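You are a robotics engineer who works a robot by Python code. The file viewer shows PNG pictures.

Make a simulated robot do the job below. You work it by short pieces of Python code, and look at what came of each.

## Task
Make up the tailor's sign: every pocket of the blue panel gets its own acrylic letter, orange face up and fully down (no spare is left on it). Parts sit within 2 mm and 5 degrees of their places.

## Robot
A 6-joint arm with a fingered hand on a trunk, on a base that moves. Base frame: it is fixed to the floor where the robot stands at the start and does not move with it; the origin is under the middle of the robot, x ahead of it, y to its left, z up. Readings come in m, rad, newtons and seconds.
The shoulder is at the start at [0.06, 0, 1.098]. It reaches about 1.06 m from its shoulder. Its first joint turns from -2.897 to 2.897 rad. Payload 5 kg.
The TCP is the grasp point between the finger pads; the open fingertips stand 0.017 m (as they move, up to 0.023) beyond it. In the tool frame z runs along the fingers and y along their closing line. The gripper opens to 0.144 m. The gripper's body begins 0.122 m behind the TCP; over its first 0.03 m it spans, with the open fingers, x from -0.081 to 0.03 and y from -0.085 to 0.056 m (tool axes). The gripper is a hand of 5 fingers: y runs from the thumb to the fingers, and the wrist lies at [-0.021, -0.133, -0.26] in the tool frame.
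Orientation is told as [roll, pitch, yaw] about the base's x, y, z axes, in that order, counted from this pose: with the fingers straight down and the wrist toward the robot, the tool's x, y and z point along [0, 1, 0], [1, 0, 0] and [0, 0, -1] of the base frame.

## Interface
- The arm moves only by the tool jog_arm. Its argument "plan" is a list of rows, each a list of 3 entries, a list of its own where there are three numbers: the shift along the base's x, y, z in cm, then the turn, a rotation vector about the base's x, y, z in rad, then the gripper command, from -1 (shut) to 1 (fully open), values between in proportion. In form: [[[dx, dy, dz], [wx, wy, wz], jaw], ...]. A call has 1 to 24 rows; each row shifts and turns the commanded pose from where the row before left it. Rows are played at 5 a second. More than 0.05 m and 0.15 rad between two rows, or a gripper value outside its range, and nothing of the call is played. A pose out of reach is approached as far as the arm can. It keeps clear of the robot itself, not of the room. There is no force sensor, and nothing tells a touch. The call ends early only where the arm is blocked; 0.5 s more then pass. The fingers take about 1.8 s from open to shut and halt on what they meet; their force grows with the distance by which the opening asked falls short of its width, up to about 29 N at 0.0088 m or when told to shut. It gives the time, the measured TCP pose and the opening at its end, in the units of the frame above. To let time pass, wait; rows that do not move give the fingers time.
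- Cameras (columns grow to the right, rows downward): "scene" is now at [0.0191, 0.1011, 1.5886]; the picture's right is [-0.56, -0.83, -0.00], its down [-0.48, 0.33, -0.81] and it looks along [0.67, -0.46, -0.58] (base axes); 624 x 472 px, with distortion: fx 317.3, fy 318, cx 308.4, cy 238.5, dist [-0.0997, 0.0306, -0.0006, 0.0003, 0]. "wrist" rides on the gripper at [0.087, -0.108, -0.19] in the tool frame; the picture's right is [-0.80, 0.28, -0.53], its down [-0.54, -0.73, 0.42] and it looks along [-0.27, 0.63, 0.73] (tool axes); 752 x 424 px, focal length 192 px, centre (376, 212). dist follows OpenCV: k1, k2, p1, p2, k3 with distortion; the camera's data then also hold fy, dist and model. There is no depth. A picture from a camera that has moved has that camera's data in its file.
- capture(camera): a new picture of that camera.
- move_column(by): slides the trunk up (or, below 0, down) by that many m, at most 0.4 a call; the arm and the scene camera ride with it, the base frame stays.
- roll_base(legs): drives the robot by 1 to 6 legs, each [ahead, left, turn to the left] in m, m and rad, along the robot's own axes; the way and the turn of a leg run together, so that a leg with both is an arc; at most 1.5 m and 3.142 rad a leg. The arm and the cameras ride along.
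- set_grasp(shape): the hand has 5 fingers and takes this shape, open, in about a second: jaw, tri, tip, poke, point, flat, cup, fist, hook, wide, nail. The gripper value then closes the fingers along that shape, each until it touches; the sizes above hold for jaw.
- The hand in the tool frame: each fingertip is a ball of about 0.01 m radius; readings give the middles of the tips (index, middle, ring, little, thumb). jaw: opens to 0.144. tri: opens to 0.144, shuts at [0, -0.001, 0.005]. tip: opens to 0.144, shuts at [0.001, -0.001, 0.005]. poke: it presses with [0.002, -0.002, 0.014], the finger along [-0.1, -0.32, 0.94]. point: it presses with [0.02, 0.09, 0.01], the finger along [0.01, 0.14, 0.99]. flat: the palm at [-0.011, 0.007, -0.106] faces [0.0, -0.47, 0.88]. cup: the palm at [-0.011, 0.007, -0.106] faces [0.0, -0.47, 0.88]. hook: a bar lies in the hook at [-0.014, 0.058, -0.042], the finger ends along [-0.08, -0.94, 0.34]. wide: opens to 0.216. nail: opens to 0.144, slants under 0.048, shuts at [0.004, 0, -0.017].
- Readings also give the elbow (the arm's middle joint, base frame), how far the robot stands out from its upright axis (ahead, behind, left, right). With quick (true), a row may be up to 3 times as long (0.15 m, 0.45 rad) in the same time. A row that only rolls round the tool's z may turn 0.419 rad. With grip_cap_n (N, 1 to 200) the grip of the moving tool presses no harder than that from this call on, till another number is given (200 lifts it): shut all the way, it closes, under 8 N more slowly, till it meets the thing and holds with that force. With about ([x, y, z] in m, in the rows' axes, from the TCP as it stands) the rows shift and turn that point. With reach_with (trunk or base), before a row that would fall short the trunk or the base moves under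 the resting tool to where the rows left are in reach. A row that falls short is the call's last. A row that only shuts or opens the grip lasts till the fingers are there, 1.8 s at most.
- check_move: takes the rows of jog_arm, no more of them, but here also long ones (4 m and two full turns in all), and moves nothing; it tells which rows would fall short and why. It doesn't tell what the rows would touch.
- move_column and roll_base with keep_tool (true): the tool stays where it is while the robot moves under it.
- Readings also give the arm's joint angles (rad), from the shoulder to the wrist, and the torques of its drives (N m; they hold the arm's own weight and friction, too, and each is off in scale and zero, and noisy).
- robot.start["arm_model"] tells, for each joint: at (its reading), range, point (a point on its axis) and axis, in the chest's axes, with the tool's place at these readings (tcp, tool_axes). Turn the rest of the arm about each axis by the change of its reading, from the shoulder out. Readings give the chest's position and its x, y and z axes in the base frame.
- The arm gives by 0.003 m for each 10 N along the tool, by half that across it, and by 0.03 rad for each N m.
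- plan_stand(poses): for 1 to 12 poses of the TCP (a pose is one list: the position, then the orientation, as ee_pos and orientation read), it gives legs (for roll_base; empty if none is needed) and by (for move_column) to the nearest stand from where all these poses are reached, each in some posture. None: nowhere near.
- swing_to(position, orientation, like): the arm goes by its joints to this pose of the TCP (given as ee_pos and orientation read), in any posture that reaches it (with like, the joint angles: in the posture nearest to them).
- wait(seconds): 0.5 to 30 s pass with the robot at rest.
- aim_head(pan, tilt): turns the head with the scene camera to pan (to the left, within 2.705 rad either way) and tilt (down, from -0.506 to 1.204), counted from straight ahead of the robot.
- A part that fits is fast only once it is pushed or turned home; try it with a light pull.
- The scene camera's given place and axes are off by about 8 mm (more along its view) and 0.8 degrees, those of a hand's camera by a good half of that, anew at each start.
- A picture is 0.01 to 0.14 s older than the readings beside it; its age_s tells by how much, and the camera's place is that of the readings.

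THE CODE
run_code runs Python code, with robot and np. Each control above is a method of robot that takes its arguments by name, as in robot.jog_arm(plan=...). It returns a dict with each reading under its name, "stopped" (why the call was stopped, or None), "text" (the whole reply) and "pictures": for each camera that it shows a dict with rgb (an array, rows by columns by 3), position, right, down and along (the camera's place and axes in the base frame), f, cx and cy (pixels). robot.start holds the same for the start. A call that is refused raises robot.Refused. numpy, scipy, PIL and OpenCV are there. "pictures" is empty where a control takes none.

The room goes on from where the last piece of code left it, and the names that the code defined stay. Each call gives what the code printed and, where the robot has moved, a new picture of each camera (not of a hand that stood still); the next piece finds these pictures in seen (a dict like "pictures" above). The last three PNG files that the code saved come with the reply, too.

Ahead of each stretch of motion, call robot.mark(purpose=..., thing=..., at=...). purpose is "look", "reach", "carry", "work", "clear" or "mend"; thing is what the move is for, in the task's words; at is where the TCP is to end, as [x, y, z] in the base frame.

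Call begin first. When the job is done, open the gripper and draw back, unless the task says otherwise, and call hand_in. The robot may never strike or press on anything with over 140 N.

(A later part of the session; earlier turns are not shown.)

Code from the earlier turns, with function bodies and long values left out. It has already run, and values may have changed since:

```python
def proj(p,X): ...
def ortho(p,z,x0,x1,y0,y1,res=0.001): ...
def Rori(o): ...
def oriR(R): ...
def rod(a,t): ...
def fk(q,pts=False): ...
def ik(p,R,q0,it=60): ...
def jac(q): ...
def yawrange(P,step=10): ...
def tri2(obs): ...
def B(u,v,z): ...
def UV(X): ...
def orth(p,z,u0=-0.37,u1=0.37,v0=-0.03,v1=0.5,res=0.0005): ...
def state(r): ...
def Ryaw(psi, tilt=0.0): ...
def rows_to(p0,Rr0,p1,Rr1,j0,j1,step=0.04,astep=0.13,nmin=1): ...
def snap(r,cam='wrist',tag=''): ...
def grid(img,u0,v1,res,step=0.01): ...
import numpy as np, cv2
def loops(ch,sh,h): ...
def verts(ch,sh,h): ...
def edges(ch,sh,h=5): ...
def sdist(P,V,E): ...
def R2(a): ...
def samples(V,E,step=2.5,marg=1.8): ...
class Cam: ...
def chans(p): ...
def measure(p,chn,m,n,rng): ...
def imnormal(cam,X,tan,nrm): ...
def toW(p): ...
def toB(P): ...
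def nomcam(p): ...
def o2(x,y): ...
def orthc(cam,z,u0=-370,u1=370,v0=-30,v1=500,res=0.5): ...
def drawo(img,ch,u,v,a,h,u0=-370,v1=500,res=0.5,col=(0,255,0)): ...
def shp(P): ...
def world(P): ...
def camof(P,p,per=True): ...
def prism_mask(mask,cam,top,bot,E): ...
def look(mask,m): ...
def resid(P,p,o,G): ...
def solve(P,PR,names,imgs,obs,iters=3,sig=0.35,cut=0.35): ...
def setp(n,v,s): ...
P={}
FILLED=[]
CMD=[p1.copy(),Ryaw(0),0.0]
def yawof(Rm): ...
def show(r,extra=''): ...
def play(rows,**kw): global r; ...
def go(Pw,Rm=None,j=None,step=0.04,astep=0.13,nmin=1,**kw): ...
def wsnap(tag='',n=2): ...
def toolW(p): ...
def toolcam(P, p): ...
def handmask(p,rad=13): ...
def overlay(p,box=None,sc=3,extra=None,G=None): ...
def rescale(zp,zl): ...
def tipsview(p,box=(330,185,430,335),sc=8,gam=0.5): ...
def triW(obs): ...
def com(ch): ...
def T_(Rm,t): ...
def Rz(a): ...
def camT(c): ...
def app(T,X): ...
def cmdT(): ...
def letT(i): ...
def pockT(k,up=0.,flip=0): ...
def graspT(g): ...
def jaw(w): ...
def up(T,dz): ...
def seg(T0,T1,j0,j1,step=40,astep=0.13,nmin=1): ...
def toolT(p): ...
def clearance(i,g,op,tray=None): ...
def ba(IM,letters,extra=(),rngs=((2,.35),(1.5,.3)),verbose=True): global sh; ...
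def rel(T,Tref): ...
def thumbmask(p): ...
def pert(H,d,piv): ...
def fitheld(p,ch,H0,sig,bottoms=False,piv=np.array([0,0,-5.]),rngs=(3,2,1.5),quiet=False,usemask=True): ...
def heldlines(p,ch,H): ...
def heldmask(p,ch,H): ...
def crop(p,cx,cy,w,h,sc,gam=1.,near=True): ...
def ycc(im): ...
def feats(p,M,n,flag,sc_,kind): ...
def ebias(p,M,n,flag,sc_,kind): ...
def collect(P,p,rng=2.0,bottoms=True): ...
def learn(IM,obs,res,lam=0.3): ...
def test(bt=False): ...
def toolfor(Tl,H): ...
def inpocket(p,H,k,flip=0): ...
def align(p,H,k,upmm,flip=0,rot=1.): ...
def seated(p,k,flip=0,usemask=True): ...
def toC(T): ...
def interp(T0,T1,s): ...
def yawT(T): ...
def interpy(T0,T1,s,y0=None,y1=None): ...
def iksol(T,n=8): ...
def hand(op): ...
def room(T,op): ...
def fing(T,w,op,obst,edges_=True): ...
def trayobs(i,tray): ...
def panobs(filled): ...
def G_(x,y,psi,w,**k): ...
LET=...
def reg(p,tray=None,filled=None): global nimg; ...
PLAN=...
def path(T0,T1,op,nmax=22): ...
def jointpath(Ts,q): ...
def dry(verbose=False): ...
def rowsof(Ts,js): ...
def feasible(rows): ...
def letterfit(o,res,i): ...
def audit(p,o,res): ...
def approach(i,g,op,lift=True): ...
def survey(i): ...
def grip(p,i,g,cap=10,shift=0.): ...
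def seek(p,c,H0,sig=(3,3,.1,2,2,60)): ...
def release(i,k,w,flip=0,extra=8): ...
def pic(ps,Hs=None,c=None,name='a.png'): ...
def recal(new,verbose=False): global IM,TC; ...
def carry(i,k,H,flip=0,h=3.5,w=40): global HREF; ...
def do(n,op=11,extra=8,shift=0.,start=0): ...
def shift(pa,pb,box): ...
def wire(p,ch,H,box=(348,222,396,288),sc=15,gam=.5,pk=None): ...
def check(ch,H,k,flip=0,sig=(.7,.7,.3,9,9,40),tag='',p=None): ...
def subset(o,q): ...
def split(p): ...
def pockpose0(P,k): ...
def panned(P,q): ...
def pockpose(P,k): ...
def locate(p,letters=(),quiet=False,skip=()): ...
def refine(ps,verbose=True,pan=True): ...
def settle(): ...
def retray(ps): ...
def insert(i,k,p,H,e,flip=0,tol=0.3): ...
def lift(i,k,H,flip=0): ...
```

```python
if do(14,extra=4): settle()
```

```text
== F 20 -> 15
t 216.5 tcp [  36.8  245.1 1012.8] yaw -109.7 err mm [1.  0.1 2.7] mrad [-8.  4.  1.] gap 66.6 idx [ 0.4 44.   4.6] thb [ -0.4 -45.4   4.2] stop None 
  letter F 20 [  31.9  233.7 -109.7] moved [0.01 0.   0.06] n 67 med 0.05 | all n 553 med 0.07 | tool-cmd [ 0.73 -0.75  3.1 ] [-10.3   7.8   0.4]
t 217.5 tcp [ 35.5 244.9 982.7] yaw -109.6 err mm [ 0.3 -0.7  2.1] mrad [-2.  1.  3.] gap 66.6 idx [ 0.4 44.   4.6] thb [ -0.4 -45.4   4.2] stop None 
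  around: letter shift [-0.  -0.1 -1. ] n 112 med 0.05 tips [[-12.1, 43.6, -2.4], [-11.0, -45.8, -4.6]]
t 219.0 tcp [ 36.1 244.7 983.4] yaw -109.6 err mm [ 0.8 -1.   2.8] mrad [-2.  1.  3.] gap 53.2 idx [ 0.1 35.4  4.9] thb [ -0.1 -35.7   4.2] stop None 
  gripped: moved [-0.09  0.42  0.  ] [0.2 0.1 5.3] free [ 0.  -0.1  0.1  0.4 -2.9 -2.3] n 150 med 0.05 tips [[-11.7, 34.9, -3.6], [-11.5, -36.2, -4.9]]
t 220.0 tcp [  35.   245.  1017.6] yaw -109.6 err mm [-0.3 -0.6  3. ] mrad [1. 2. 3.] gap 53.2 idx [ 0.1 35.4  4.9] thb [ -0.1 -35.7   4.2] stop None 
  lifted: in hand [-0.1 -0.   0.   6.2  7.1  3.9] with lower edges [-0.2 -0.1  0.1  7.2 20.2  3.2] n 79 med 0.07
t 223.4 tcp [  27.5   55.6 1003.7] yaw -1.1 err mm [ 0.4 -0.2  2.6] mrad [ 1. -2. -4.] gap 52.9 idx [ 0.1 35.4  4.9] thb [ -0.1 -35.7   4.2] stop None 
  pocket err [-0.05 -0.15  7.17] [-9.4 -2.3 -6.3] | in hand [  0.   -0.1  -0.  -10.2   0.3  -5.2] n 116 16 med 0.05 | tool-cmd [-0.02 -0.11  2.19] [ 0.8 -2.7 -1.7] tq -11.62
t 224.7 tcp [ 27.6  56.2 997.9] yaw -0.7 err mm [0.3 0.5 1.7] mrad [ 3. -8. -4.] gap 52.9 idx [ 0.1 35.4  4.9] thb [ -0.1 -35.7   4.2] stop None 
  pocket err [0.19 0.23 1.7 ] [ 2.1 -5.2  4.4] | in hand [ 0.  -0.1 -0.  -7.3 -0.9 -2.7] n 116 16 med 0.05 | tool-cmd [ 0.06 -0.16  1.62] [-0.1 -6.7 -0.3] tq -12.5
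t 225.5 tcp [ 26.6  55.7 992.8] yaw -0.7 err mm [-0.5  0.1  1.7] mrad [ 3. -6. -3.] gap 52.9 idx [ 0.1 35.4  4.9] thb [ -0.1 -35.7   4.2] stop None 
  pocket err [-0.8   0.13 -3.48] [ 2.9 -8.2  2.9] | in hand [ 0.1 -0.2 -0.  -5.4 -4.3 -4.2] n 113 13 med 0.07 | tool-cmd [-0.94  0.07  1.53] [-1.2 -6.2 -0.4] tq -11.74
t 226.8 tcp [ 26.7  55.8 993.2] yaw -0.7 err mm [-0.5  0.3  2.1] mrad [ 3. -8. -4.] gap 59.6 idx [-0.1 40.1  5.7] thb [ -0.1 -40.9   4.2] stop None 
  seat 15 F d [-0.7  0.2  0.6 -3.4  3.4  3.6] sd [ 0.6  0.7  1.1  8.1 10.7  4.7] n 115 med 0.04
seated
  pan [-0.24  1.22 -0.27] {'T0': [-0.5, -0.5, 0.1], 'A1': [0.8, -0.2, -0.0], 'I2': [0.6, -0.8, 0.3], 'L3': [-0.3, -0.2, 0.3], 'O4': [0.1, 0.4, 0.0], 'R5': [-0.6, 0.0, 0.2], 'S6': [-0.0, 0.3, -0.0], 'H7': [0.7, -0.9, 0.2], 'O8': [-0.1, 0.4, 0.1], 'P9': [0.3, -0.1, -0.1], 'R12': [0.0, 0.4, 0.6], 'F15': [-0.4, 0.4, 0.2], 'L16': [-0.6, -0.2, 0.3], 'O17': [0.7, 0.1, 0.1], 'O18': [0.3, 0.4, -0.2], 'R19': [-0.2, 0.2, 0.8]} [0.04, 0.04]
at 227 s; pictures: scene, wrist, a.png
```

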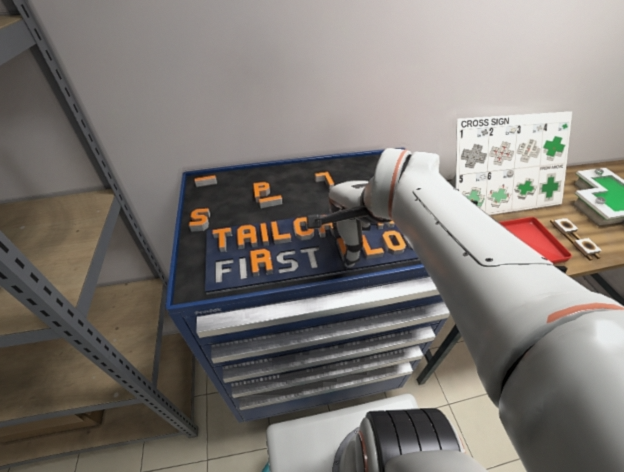

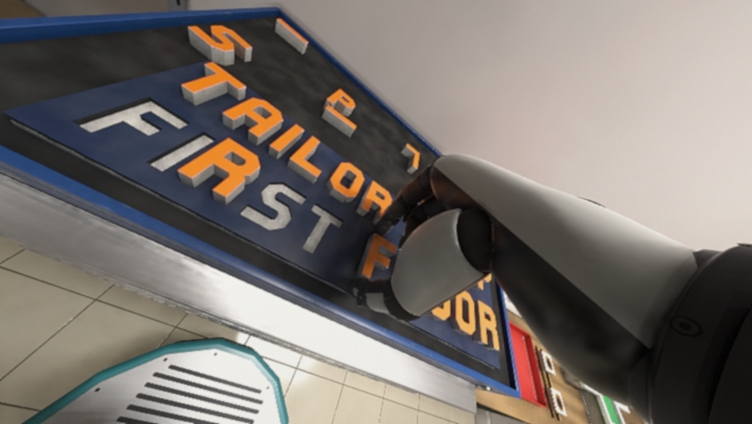

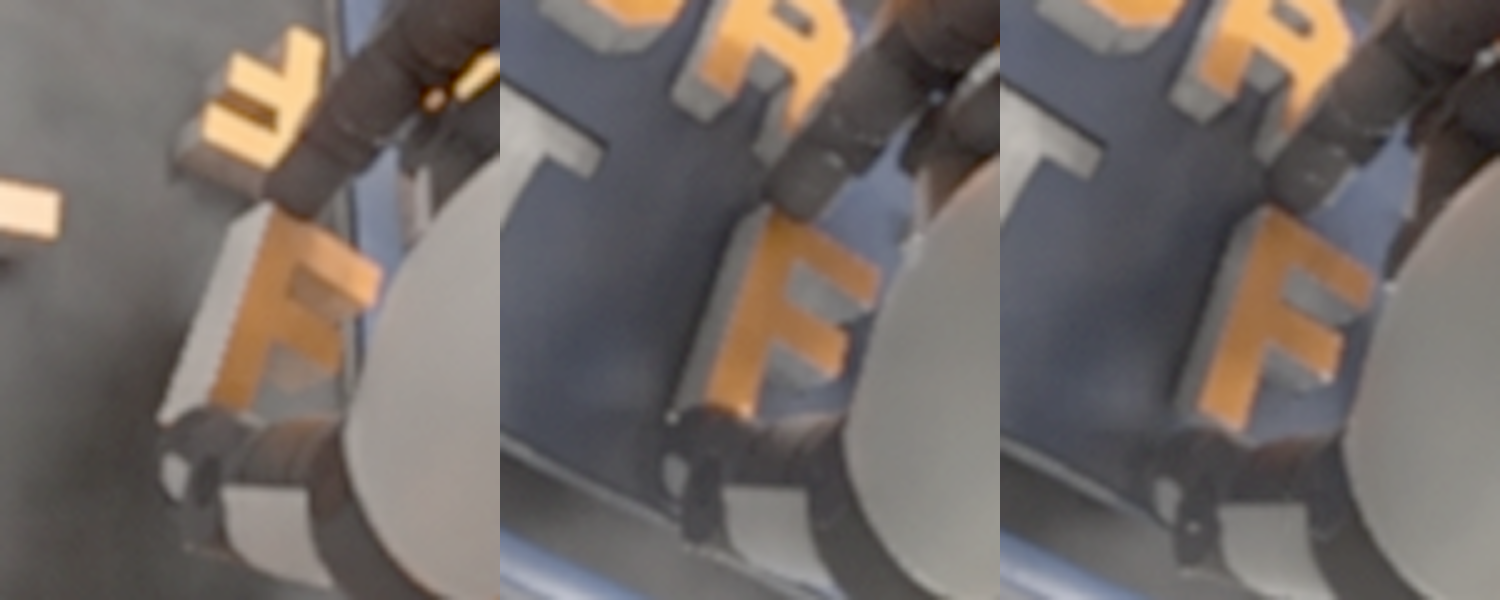

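```python
if do(15,op=10,extra=4): settle()
```

```text
== S 16 -> 13
t 230.0 tcp [-278.6  229.1 1013.4] yaw -5.2 err mm [0.5 1.3 3.3] mrad [-3. -4. -4.] gap 66.0 idx [-0.1 43.2  5.2] thb [ -0.2 -45.    3.9] stop None 
  letter S 16 [-278.8  228.    -4.9] moved [0.08 0.06 0.14] n 66 med 0.03 | all n 732 med 0.06 | tool-cmd [0.62 1.34 2.45] [-1.1 -6.1 -2.2]
t 231.1 tcp [-278.9  227.1  981.8] yaw -5.2 err mm [0.6 0.2 0.9] mrad [-3. -4. -7.] gap 66.0 idx [-0.1 43.2  5.2] thb [ -0.2 -45.    3.9] stop None 
  around: letter shift [ 0.  -0.   1.5] n 100 med 0.05 tips [[0.3, 43.0, -4.9], [-0.2, -45.2, -6.2]]
t 232.6 tcp [-279.5  226.7  981.9] yaw -5.2 err mm [ 0.  -0.1  1. ] mrad [-3. -4. -7.] gap 52.8 idx [-0.1 36.5  5.7] thb [  0.  -36.    3.9] stop None 
  gripped: moved [-0.41 -0.02  0.01] [-0.1 -0.3 -3.8] free [ 0.  -0.   0.  -1.5 -3.3 -4.9] n 124 med 0.06 tips [[-0.2, 36.0, -5.2], [-0.2, -36.5, -5.7]]
t 233.7 tcp [-281.2  226.1 1016.3] yaw -5.2 err mm [-1.7 -0.8  1.4] mrad [-3. -4. -7.] gap 52.8 idx [-0.1 36.5  5.7] thb [  0.  -36.    3.9] stop None 
  lifted: in hand [-0.  -0.1  0.1  3.3  1.3  1.1] with lower edges [-0.2 -0.2  0.3  1.7  8.   0.3] n 107 med 0.06
t 236.4 tcp [ -95.4   56.8 1001.2] yaw -0.9 err mm [-1.2  0.1  1. ] mrad [-2. -4. -5.] gap 52.5 idx [-0.1 36.5  5.7] thb [  0.  -36.    3.9] stop None 
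  pocket err [-0.7   0.42  6.17] [-2.7 -8.   0. ] | in hand [ 0.3  0.   0.1 -1.7 -1.7  3.6] n 118 18 med 0.06 | tool-cmd [-1.    0.44  1.09] [-1.  -6.3 -3.9] tq -13.33
t 236.9 tcp [-94.9  55.8 997.4] yaw -0.9 err mm [-1.3 -0.6  1.2] mrad [-2. -4. -5.] gap 52.5 idx [-0.1 36.5  5.7] thb [  0.  -36.    3.9] stop None 
  pocket err [-0.25 -0.37  2.24] [-3.8 -6.8  1.5] | in hand [ 0.3  0.1  0.  -1.4 -0.8  4.9] n 115 16 med 0.05 | tool-cmd [-1.09 -0.06  1.18] [-2.5 -6.  -3.6] tq -13.56
t 237.8 tcp [-95.2  57.9 992.9] yaw -0.9 err mm [-1.7  1.3  2.3] mrad [-2. -6. -5.] gap 52.5 idx [-0.1 36.5  5.7] thb [  0.  -36.    3.9] stop None 
  pocket err [ 0.08  0.07 -3.01] [-3.7 -8.7  3.4] | in hand [ 0.4  0.1  0.1 -1.6 -2.2  5.9] n 117 18 med 0.04 | tool-cmd [-1.13  0.23  1.51] [-2.1 -6.5 -3.1] tq -12.52
t 239.0 tcp [-94.8  57.8 992.8] yaw -0.9 err mm [-1.3  1.2  2.2] mrad [-2. -4. -5.] gap 59.4 idx [ 0.7 40.3  6.1] thb [ -0.2 -41.2   4.1] stop None 
  seat 13 S d [-0.   0.3  0.4 -4.9 -1.8  3.7] sd [0.3 0.4 0.7 6.  7.5 4. ] n 119 med 0.04
seated
  pan [-0.19  1.25 -0.3 ] {'T0': [-0.5, -0.5, 0.2], 'A1': [0.7, -0.2, 0.1], 'I2': [0.5, -0.8, 0.5], 'L3': [-0.4, -0.2, 0.5], 'O4': [0.1, 0.4, 0.0], 'R5': [-0.6, 0.0, 0.2], 'S6': [-0.0, 0.3, -0.0], 'H7': [0.7, -0.9, 0.1], 'O8': [-0.1, 0.3, 0.1], 'P9': [0.3, -0.1, -0.1], 'R12': [-0.0, 0.4, 0.6], 'S13': [0.1, 0.5, 0.2], 'F15': [-0.4, 0.5, 0.2], 'L16': [-0.5, -0.5, 0.2], 'O17': [0.7, 0.0, 0.1], 'O18': [0.2, 0.4, -0.1], 'R19': [-0.1, 0.2, 0.7]} [0.06, 0.05]
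at 239 s; pictures: scene, wrist, a.png
```

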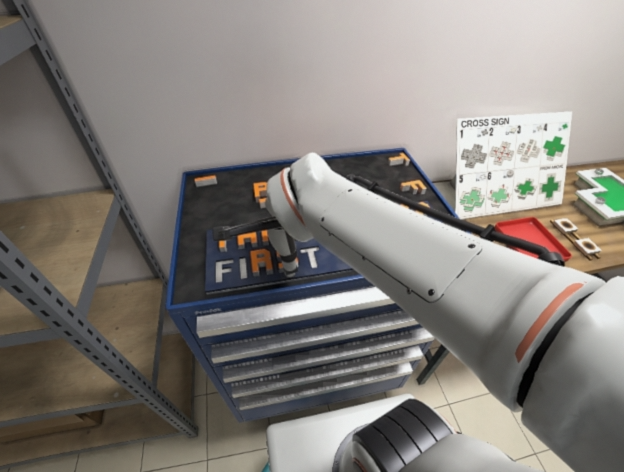

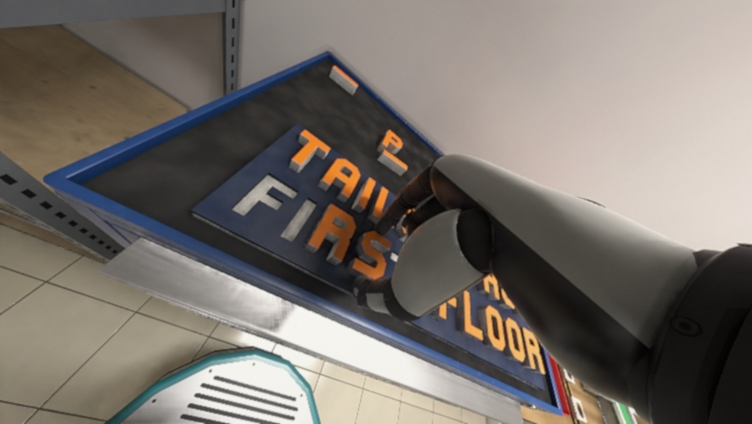

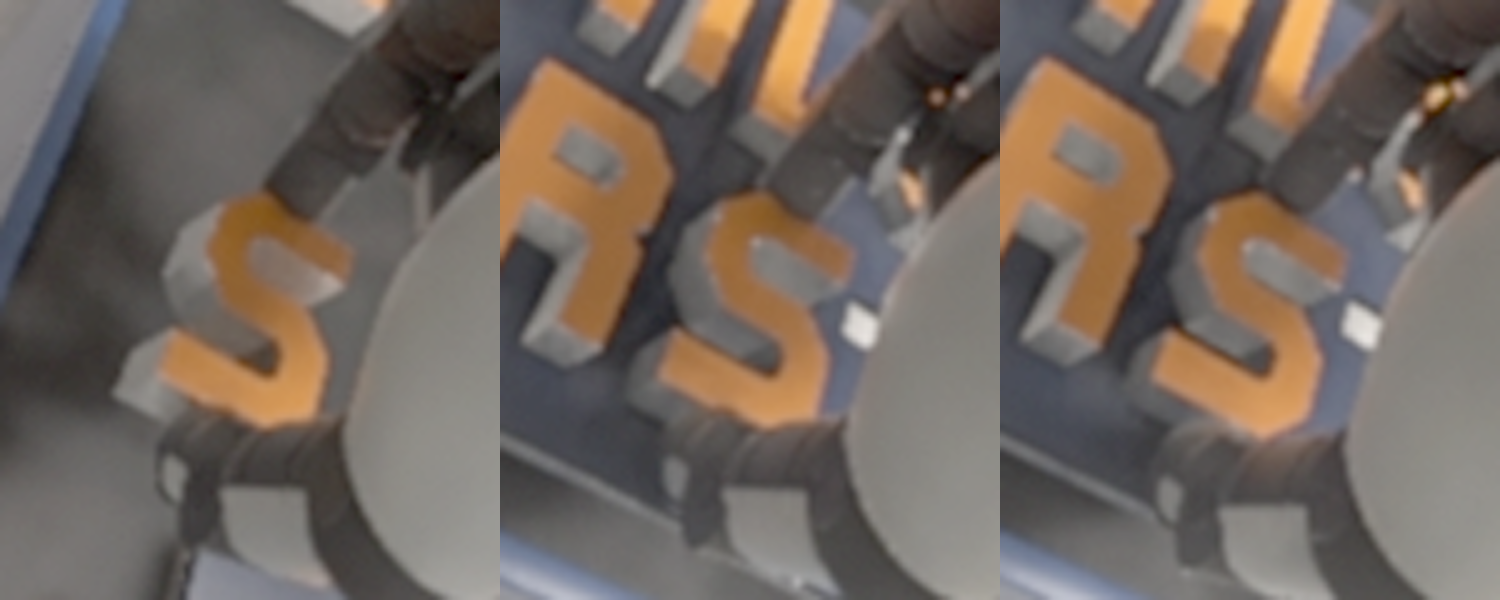

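```python
if do(16,op=14,extra=7): settle()
```

```text
== T 7 -> 14
t 242.7 tcp [ 292.1  375.7 1010.1] yaw 6.3 err mm [ 0.7  2.5 -0. ] mrad [-3.  1.  0.] gap 24.3 idx [-0.5 22.   5.1] thb [ -0.4 -24.2   4.6] stop None 
  letter T 7 [289.3 373.7 -83.6] moved [-0.4   0.36  0.15] n 34 med 0.04 | all n 186 med 0.05 | tool-cmd [-0.98  2.08 -0.1 ] [-6.7 -1.   2.5]
t 244.0 tcp [291.4 372.9 983.4] yaw 6.2 err mm [-0.4  1.   1.2] mrad [-3.  1. -3.] gap 24.3 idx [-0.5 22.   5.1] thb [ -0.4 -24.2   4.6] stop None 
  around: letter shift [0.  0.2 1.6] n 59 med 0.04 tips [[-21.4, 1.0, -3.0], [24.8, 0.8, -5.6]]
t 245.7 tcp [291.6 372.9 983.1] yaw 6.2 err mm [-0.2  1.   0.9] mrad [-3.  1. -3.] gap 10.1 idx [ 1.9 13.1  4.8] thb [ -0.1 -14.1   4.2] stop None 
  gripped: moved [ 0.57  0.07 -0.  ] [-0.1  0.  40.7] free [-0.  -0.1 -0.  -6.7  1.8  5.1] n 59 med 0.05 tips [[-13.0, -0.6, -3.8], [14.2, 0.2, -5.0]]
t 246.8 tcp [ 290.9  372.8 1017.3] yaw 6.2 err mm [-0.9  0.9  1.1] mrad [-3.  1. -3.] gap 9.5 idx [ 1.9 13.1  4.8] thb [ -0.1 -14.1   4.2] stop None 
  lifted: in hand [ 0.   0.  -0.  -4.4 -3.4 10.4] with lower edges [  0.   -0.1   0.  -11.    2.3  13.8] n 47 med 0.05
t 250.3 tcp [ -41.8   57.5 1003. ] yaw 85.8 err mm [-1.4  0.2  1.9] mrad [ 2.  1. -3.] gap 9.5 idx [ 1.9 13.1  4.8] thb [ -0.1 -14.1   4.2] stop None 
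  pocket err [-1.88  1.15  6.73] [ 3.1  1.5 -3.5] | in hand [ 0.  -0.  -0.  -0.4 -0.7 -0.8] n 50 6 med 0.05 | tool-cmd [-2.09  1.03  1.73] [ 3.5  2.2 -1.9] tq -24.38
t 250.8 tcp [-39.9  56.7 998.5] yaw 85.8 err mm [-1.2  0.5  2. ] mrad [ 2.  1. -3.] gap 9.0 idx [ 1.9 13.1  4.8] thb [ -0.1 -14.1   4.2] stop None 
  pocket err [-0.19  0.22  1.89] [  1.7   0.4 -10.2] | in hand [ 0.  -0.2 -0.  -1.5 -1.4 -7.3] n 49 6 med 0.06 | tool-cmd [-2.04  1.22  1.45] [ 3.2  1.8 -1.9] tq -24.1
t 251.2 tcp [-39.8  56.6 996.7] yaw 86.3 err mm [-1.3  0.5  0.8] mrad [-0.  3. -5.] gap 9.0 idx [ 1.9 13.1  4.8] thb [ -0.1 -14.1   4.2] stop None 
  pocket err [ 0.14 -0.42  1.53] [ 3.   2.9 -5.6] | in hand [  0.   -0.1   0.    0.3   0.4 -10.6] n 48 6 med 0.06 | tool-cmd [-1.82  0.56  1.66] [ 4.5  2.8 -3.8] tq -23.41
t 252.0 tcp [-40.5  57.  992. ] yaw 86.3 err mm [-1.9  0.6  1. ] mrad [ 2. -0. -5.] gap 9.0 idx [ 1.9 13.1  4.8] thb [ -0.1 -14.1   4.2] stop None 
  pocket err [-0.39 -0.35 -3.75] [5.2 1.8 1. ] | in hand [ 0.  -0.2  0.   3.7  0.9 -5. ] n 50 7 med 0.06 | tool-cmd [-2.23  0.4   1.28] [ 3.2  1.3 -2.7] tq -24.92
t 253.1 tcp [-40.7  57.1 992.3] yaw 86.4 err mm [-2.1  0.7  1.3] mrad [ 3. -0. -2.] gap 16.9 idx [ 0.9 15.9  4.6] thb [  0.4 -18.9   4.2] stop None 
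  seat 14 T d [-0.5 -0.5  0.3  2.8 11.9  0.7] sd [ 0.9  0.7  1.4 12.5 21.5  7.8] n 56 med 0.06
seated
  pan [-0.27  1.08 -0.15] {'T0': [-0.5, -0.5, 0.2], 'A1': [0.7, -0.2, 0.1], 'I2': [0.5, -0.8, 0.5], 'L3': [-0.4, -0.2, 0.5], 'O4': [0.1, 0.4, 0.0], 'R5': [-0.5, -0.0, -0.0], 'S6': [0.1, 0.3, 0.0], 'H7': [0.7, -0.9, 0.1], 'O8': [-0.1, 0.3, 0.1], 'P9': [0.3, -0.1, -0.1], 'R12': [-0.1, 0.4, 0.7], 'S13': [0.1, 0.5, 0.1], 'T14': [-0.5, -0.3, 0.0], 'F15': [-0.4, 0.5, -0.0], 'L16': [-0.6, -0.4, -0.0], 'O17': [0.7, 0.0, 0.1], 'O18': [0.2, 0.4, -0.1], 'R19': [-0.1, 0.2, 0.7]} [0.05, 0.05]
at 253 s; pictures: scene, wrist, a.png
```

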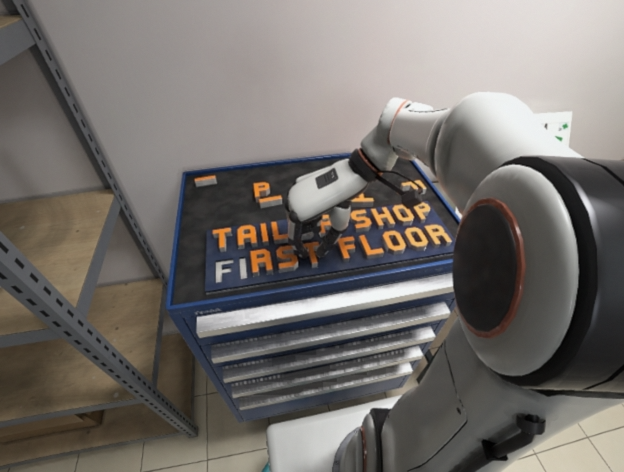

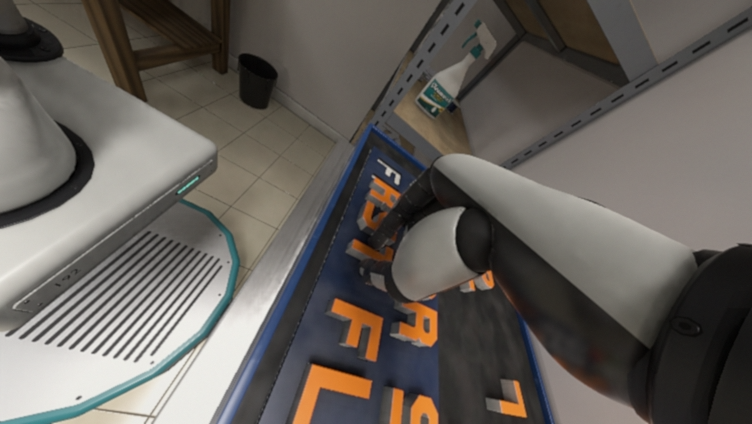

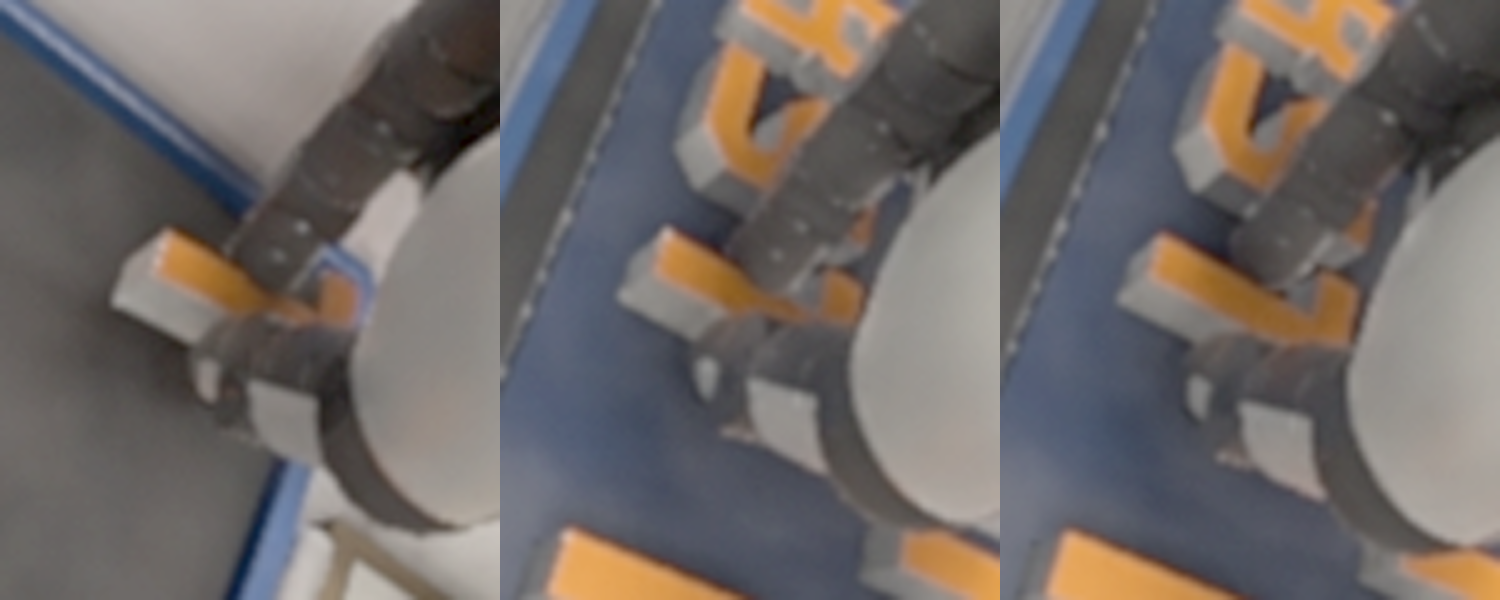

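```python
print(PLAN[17],PLAN[18],FILLED)
if do(17,extra=4): settle()
```

```text
(18, 11, {'x': 0, 'y': 0, 'psi': 0, 'w': 56, 'd': 5.0}, 0) (21, 10, {'x': -11.7, 'y': 0, 'psi': 0, 'w': 56, 'd': 5.0}, 0) [5, 1, 3, 0, 2, 7, 4, 9, 8, 6, 19, 17, 18, 16, 12, 15, 13, 14]
== I 18 -> 11
t 255.1 tcp [-104.8  259.7 1010. ] yaw 94.3 err mm [-1.7  1.4 -0.1] mrad [-1. -3.  1.] gap 66.2 idx [ 0.2 43.7  5.6] thb [  1.1 -45.1   4.2] stop None 
  letter I 18 [-103.3  258.3   94.2] moved [-0.06 -0.31  0.03] n 43 med 0.03 | all n 810 med 0.06 | tool-cmd [-1.39 -0.57  1.  ] [ 0.2 -4.2  2.5]
t 256.1 tcp [-101.7  259.9  982.3] yaw 94.1 err mm [0.3 1.5 0.7] mrad [ 2. -0. -2.] gap 66.2 idx [ 0.2 43.7  5.6] thb [  1.1 -45.1   4.2] stop None 
  around: letter shift [ 0.  -0.1  1.5] n 80 med 0.03 tips [[0.7, 43.6, -4.0], [-0.3, -45.2, -5.1]]
t 257.2 tcp [-101.8  259.9  982.3] yaw 94.2 err mm [0.2 1.4 0.7] mrad [ 2. -0. -0.] gap 53.0 idx [-0.1 36.3  6.2] thb [  0.1 -37.2   4.4] stop None 
  gripped: moved [ 0.18 -0.    0.  ] [ 0.  -0.  -0.9] free [ 0.  -0.1 -0.   0.2 -5.8  0.2] n 110 med 0.04 tips [[0.9, 36.2, -4.8], [0.7, -37.3, -5.1]]
t 258.3 tcp [-102.8  259.6 1017. ] yaw 94.2 err mm [-0.7  1.2  1.4] mrad [ 4.  0. -0.] gap 52.3 idx [ 0.7 36.5  4.6] thb [ -0.1 -35.1   3.6] stop None 
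  lifted: in hand [ 0.3  0.5  0.   0.7  0.9 -6. ] with lower edges [ 0.3  0.4  0.1  6.   6.5 -3.1] n 61 med 0.05
t 261.5 tcp [-187.2   58.7 1001.5] yaw -0.5 err mm [-1.8  1.   0.3] mrad [-0. -6. -4.] gap 52.1 idx [ 0.7 36.5  4.6] thb [ -0.1 -35.1   3.6] stop None 
  pocket err [-1.06  0.83  5.48] [-1.5 -7.  14.2] | in hand [ 0.  -0.2 -0.  -0.4 -0.2 15.8] n 70 6 med 0.05 | tool-cmd [-1.16  0.99  0.51] [-1.1 -6.8 -1.6] tq -16.32
t 262.1 tcp [-185.6   56.   998.6] yaw -1.1 err mm [-1.3 -0.9  0.6] mrad [-1. -5.  1.] gap 52.1 idx [ 0.7 36.5  4.6] thb [ -0.1 -35.1   3.6] stop None 
  pocket err [-0.05 -0.56  2.03] [-0.8  0.4  2.9] | in hand [ 0.  -0.1 -0.  -0.3 -0.2 12.8] n 70 6 med 0.05 | tool-cmd [-1.3   0.51  0.34] [-2.1 -6.3  3.5] tq -15.43
t 262.8 tcp [-187.    57.9  993. ] yaw -1.0 err mm [-2.7  0.7  0.5] mrad [-4. -7.  3.] gap 52.1 idx [ 0.7 36.5  4.6] thb [ -0.1 -35.1   3.6] stop None 
  pocket err [-0.69 -0.   -3.4 ] [-1.9 -0.4  4.1] | in hand [ 0.1 -0.3 -0.  -0.9 -0.9 13.8] n 70 6 med 0.06 | tool-cmd [-2.03  0.94  0.37] [-2.6 -6.6  3.6] tq -17.14
t 264.1 tcp [-186.9   57.7  993.4] yaw -1.1 err mm [-2.6  0.5  0.9] mrad [-1. -5.  2.] gap 60.5 idx [ 0.7 39.5  6.7] thb [  0.2 -41.3   3.8] stop None 
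  seat 11 I d [-0.1  0.3  0.1  4.   3.4  8.2] sd [ 0.8  0.9  1.8 33.5 37.2 16. ] n 72 med 0.05
seated
  pan [-0.04  1.46 -0.23] {'T0': [-0.5, -0.5, 0.2], 'A1': [0.8, -0.2, 0.0], 'I2': [0.5, -0.8, 0.5], 'L3': [-0.4, -0.2, 0.5], 'O4': [0.1, 0.4, 0.0], 'R5': [-0.5, -0.0, -0.0], 'S6': [0.1, 0.4, 0.0], 'H7': [0.7, -0.9, 0.1], 'O8': [-0.1, 0.3, 0.1], 'P9': [0.3, -0.1, -0.1], 'I11': [-0.0, 0.2, 0.4], 'R12': [0.0, 0.4, 0.6], 'S13': [0.1, 0.5, 0.1], 'T14': [-0.7, -0.4, -0.1], 'F15': [-0.4, 0.5, -0.0], 'L16': [-0.6, -0.5, -0.1], 'O17': [0.7, 0.1, 0.1], 'O18': [0.2, 0.5, -0.2], 'R19': [-0.1, 0.1, 0.7]} [0.06, 0.06]
at 264 s; pictures: scene, wrist, a.png
```

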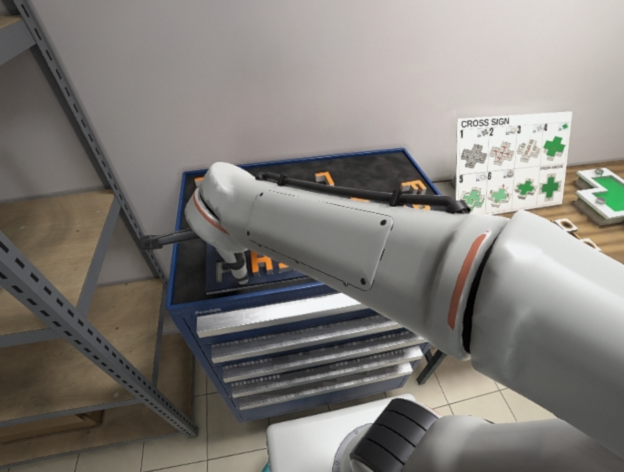

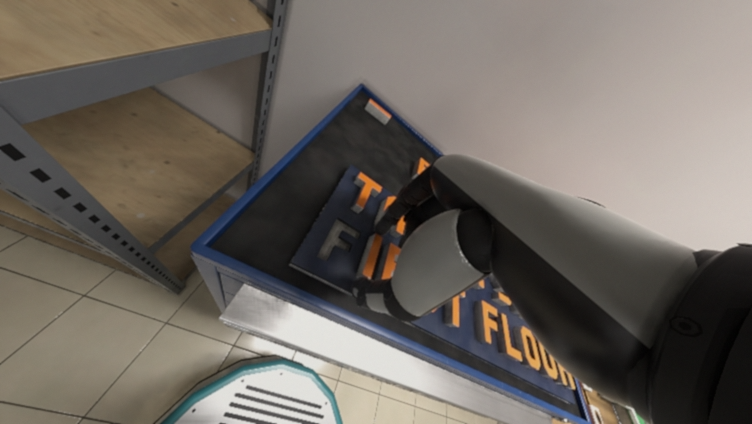

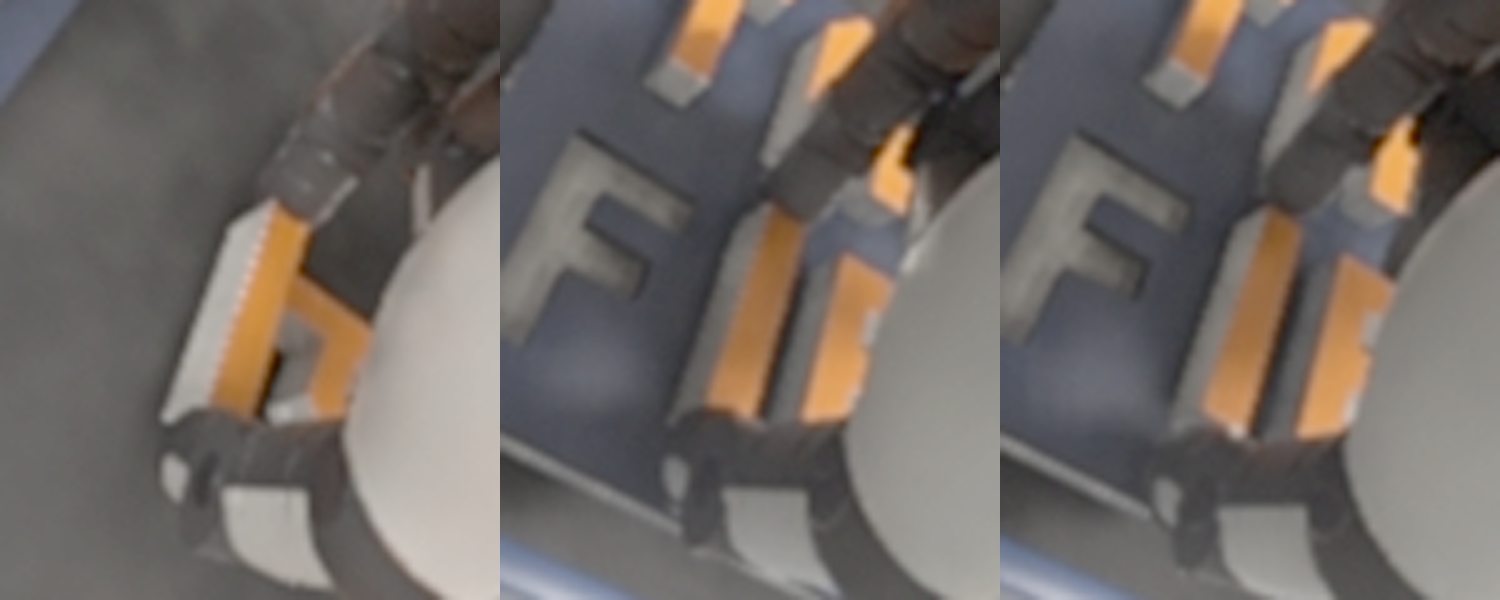

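```python
if do(18,extra=4): settle()
```

```text
== F 21 -> 10
t 267.4 tcp [ 119.6  210.8 1009.3] yaw 80.6 err mm [-1.7  1.9 -0.8] mrad [ 1.  7. -1.] gap 66.9 idx [ 0.1 44.9  6. ] thb [ -0.3 -46.3   4. ] stop None 
  off the model: [(43, 63, 0.51)]
  letter F 21 [123.1 220.7  80.7] moved [ 0.03 -0.04  0.04] n 47 med 0.03 | all n 1437 med 0.07 | tool-cmd [-1.08  1.83 -0.4 ] [1.1 5.1 0.9]
t 269.1 tcp [122.3 209.1 982.2] yaw 80.7 err mm [ 0.2  1.8 -0.1] mrad [ 0.  2. -0.] gap 66.9 idx [ 0.1 44.9  6. ] thb [  0.  -45.3   4.4] stop None 
  around: letter shift [-0.  -0.  -1.3] n 77 med 0.04 tips [[-12.5, 45.1, -4.5], [-12.4, -45.1, -5.7]]
t 270.2 tcp [122.4 209.5 982.3] yaw 80.7 err mm [ 0.3  2.1 -0. ] mrad [ 0.  2. -0.] gap 51.8 idx [ 0.7 34.8  5.8] thb [ -0.1 -36.8   4.6] stop None 
  gripped: moved [-0.22  0.03 -0.  ] [-0.1  0.1  1.7] free [ 0.  -0.  -0.  -3.3 -1.5 -2.9] n 127 med 0.05 tips [[-12.7, 35.0, -4.3], [-11.8, -36.6, -5.7]]
t 271.3 tcp [ 121.4  209.2 1017.3] yaw 80.7 err mm [-0.8  1.8  1. ] mrad [ 0.  2. -0.] gap 49.8 idx [ 0.7 34.8  5.8] thb [ -0.1 -36.8   4.6] stop None 
  lifted: in hand [0.4 0.  0.  4.  3.2 3. ] with lower edges [ 0.3 -0.   0.1  2.8  9.8  1.7] n 87 med 0.06
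t 274.5 tcp [-238.3   59.7 1002.8] yaw -0.3 err mm [-2.1  0.6  1.7] mrad [ 0. -2.  7.] gap 49.8 idx [ 0.7 34.8  5.8] thb [ -0.1 -36.8   4.6] stop None 
  pocket err [-1.79  0.84  6.44] [-6.6 -1.6  9. ] | in hand [-0.1 -0.2  0.  -5.9  3.2  1. ] n 113 15 med 0.08 | tool-cmd [-1.78  1.22  1.37] [-0.8 -4.9  7.7] tq -18.9
t 275.8 tcp [-235.8   60.2  998.1] yaw -1.4 err mm [-1.3  1.8  1.3] mrad [-6. -6. -3.] gap 49.8 idx [ 0.7 34.8  5.8] thb [ -0.1 -36.8   4.6] stop None 
  pocket err [0.94 0.4  1.58] [-6.7 -4.2 -7.7] | in hand [-0.1 -0.2  0.  -4.3  1.6  1.5] n 113 15 med 0.05 | tool-cmd [-0.74  1.9   0.72] [-9.2 -7.3 -1.1] tq -18.95
t 276.2 tcp [-237.    58.9  996.3] yaw -0.9 err mm [-1.8  1.1  0. ] mrad [-3. -3. -1.] gap 49.8 idx [ 0.7 34.8  5.8] thb [ -0.1 -36.8   4.6] stop None 
  pocket err [-0.23 -0.05  0.5 ] [ 7.5  1.2 -0.3] | in hand [-0.1 -0.3 -0.  -3.4  1.2 -0. ] n 113 15 med 0.06 | tool-cmd [-1.34  1.51  0.28] [-2.5 -5.9  0.2] tq -19.55
t 276.9 tcp [-236.6   57.8  993.6] yaw -0.9 err mm [-1.6 -0.1  1.2] mrad [-3. -5. -1.] gap 49.8 idx [ 0.7 34.8  5.8] thb [ -0.1 -36.8   4.6] stop None 
  pocket err [-0.37 -0.21 -2.54] [3.5 2.7 0.4] | in hand [-0.1 -0.2  0.  -4.7  1.5  0.4] n 113 15 med 0.06 | tool-cmd [-1.55  1.41  1.14] [-5.2 -4.7  0.3] tq -19.83
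t 278.4 tcp [-236.5   57.8  993.3] yaw -0.9 err mm [-1.4 -0.   0.9] mrad [-3. -3. -1.] gap 59.3 idx [-0.2 40.7  6.4] thb [  0.5 -40.8   3.3] stop None 
  seat 10 F d [-0.5 -0.   1.1 -0.8  3.   8.3] sd [0.5 0.7 1.1 8.9 9.7 5. ] n 114 med 0.04
seated
  pan [-0.26  1.62 -0.31] {'T0': [-0.5, -0.5, 0.3], 'A1': [0.8, -0.2, 0.0], 'I2': [0.5, -0.8, 0.5], 'L3': [-0.4, -0.2, 0.5], 'O4': [0.1, 0.4, 0.0], 'R5': [-0.6, -0.0, -0.1], 'S6': [0.1, 0.4, 0.0], 'H7': [0.7, -0.9, 0.1], 'O8': [-0.1, 0.3, 0.1], 'P9': [0.3, -0.1, -0.1], 'F10': [-0.2, 0.2, 0.4], 'I11': [-0.0, 0.2, 0.4], 'R12': [0.0, 0.4, 0.6], 'S13': [0.1, 0.5, 0.1], 'T14': [-0.7, -0.5, 0.0], 'F15': [-0.4, 0.5, -0.0], 'L16': [-0.6, -0.5, -0.1], 'O17': [0.7, 0.1, 0.1], 'O18': [0.2, 0.4, -0.1], 'R19': [-0.0, 0.1, 0.8]} [0.06, 0.06]
at 278 s; pictures: scene, wrist, a.png
```

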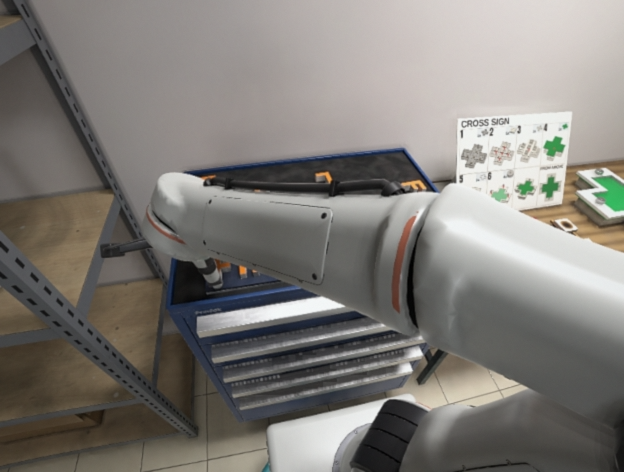

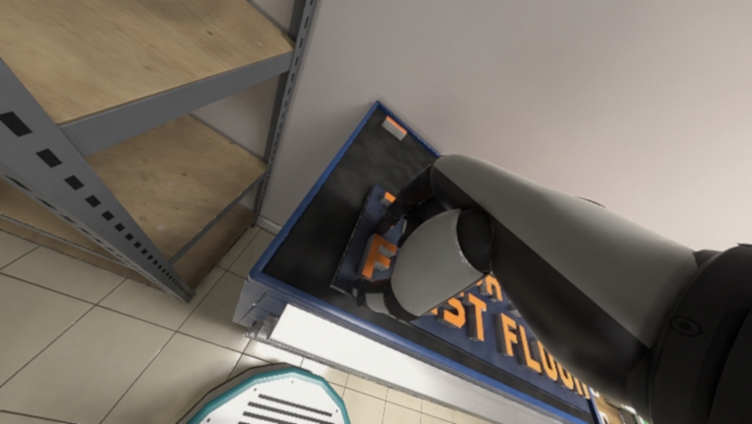

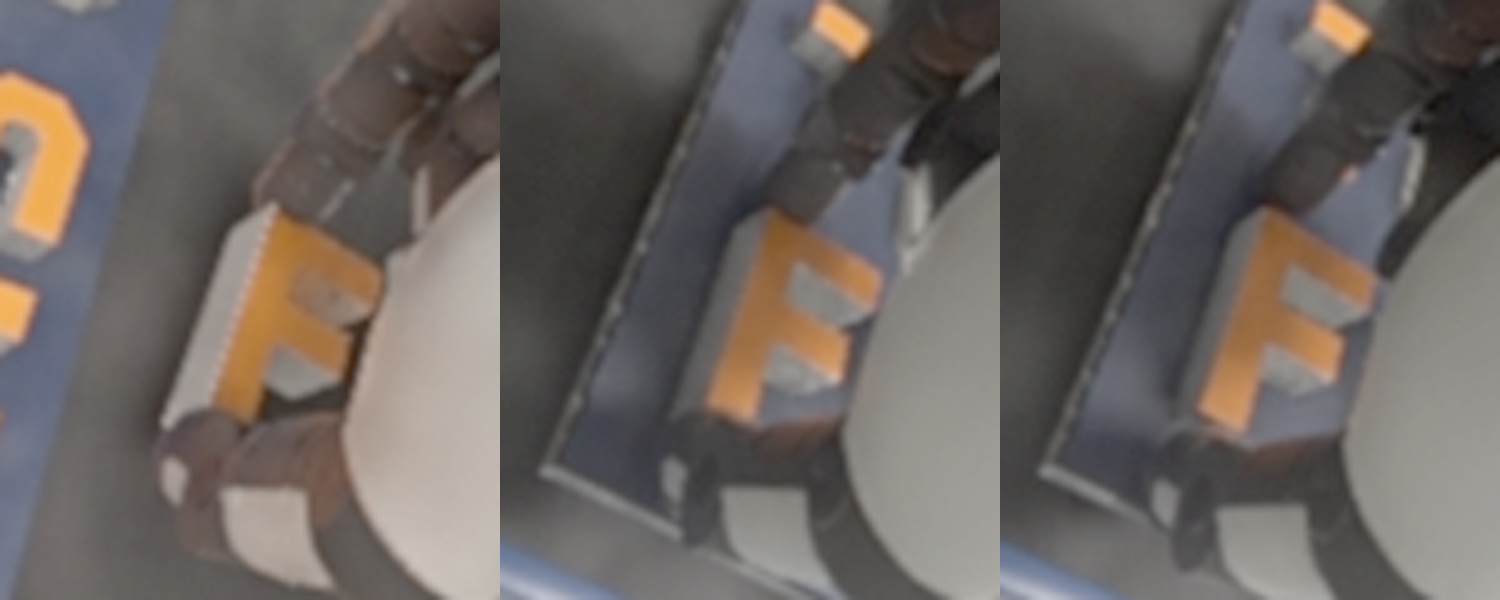

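```python
import inspect
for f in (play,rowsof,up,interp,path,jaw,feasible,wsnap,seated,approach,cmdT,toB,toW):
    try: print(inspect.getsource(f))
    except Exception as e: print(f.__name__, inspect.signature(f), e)
print(CMD); print(np.round(cmdT(),3))
```

```text
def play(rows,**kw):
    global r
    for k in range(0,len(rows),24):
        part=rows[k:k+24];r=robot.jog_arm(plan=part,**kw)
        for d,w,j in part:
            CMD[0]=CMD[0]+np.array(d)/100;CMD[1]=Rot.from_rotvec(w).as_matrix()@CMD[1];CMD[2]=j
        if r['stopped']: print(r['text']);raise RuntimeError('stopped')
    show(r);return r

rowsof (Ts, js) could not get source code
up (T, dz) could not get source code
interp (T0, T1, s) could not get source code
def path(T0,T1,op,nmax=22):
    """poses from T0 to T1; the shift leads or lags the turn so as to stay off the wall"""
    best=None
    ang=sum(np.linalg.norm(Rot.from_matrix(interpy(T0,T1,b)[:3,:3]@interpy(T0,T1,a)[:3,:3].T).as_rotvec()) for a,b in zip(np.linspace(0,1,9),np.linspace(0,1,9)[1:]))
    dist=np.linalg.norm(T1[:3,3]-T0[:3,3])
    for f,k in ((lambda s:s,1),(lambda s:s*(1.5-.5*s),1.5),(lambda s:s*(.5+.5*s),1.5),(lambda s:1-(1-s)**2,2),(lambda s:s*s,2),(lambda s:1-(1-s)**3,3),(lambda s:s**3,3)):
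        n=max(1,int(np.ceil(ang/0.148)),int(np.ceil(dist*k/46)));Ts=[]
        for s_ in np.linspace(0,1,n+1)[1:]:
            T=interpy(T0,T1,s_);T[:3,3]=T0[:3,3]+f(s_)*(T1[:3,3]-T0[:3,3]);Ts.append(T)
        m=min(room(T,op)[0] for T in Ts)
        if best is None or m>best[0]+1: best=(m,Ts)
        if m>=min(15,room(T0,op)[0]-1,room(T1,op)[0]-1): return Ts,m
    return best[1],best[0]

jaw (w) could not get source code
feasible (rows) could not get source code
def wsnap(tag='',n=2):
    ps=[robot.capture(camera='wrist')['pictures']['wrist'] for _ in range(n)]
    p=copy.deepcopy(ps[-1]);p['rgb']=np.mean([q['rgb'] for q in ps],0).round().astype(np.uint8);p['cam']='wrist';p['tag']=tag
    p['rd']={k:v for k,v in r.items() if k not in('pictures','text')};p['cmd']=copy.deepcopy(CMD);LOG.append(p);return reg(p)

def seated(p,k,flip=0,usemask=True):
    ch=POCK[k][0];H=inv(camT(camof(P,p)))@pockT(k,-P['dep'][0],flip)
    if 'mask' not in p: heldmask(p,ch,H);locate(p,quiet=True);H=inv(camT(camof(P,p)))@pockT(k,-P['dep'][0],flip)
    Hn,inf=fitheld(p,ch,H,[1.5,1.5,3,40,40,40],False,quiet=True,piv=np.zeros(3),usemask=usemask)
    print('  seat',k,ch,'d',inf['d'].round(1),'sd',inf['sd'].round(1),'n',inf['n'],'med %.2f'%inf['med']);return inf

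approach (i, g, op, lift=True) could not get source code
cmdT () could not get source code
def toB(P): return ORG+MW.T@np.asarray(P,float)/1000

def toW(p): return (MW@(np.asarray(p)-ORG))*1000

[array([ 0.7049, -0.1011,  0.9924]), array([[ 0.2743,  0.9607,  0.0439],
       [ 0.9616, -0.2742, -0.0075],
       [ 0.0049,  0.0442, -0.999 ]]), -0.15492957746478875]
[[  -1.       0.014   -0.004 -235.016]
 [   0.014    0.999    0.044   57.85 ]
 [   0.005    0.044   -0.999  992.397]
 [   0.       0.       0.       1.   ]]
at 278 s; pictures: none, as the robot has not moved
```

```python
T0=cmdT()
T1=up(T0,35)
T2=T1.copy();T2[:3,3]=[-205,52,1047]
T3=T1.copy();T3[:3,3]=[-165,45,1055]
rows=rowsof([up(T0,12),T1,T2,T3],[CMD[2],CMD[2],0.25,0.6])
print(np.round([r_[0] for r_ in rows],2),[r_[2] for r_ in rows], feasible(rows))
Tf=T1.copy();Tf[:3,3]=[300,0,1110]
robot.mark(purpose='clear',thing="the tailor's sign (blue panel)",at=[float(x) for x in toB(Tf[:3,3])])
play(rows)
pw1=wsnap('clear1',n=3);locate(pw1)
for k in (10,11,0,1,12): 
    try: seated(pw1,k,usemask=True)
    except Exception as e: print(k,e)
from PIL import Image
Image.fromarray(pw1['rgb'][120:400,180:560]).resize((1520,1120),Image.BICUBIC).save('a.png')
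```

```text
[[ 0.    0.    1.2 ]
 [ 0.    0.    2.3 ]
 [-1.35 -2.75  1.96]
 [-1.72 -3.68  0.8 ]] [-0.15492957746478875, -0.15492957746478875, 0.25, 0.6] None
t 279.7 tcp [-168.2   43.9 1055.8] yaw -0.8 err mm [-3.2 -1.1  0.8] mrad [1. 2. 1.] gap 108.3 idx [ 1.  62.8  6.5] thb [ -0.5 -63.8   5.7] stop None 
loc i187 n 0 889 med 0.072 [ 0.31  0.19 -0.47  0.56  0.06  2.13] pan [-0.21  1.62 -0.32] []
  seat 10 F d [ 0.   0.5 -0.2  2.4  4.3  3.4] sd [ 0.1  0.7  1.3 10.2 14.1  3.2] n 126 med 0.04
  seat 11 I d [0.  0.  0.1 2.6 7.7 5.2] sd [ 0.5  0.9  1.9 16.  37.4  5.6] n 80 med 0.04
  seat 0 T d [-0.5 -0.1 -0.3 -0.5  2.3  6.5] sd [ 0.2  1.1  1.3  8.7 11.3  4.2] n 107 med 0.02
  seat 1 A d [ 0.7 -0.1 -0.1 -0.1  5.7  1.1] sd [ 0.3  0.8  1.   6.9 10.2  4.6] n 144 med 0.04
  seat 12 R d [-0.1  0.2  0.4 -1.   6.9 11.8] sd [0.4 0.5 1.  8.5 9.  4.5] n 142 med 0.03
at 280 s; pictures: scene, wrist, a.png
```

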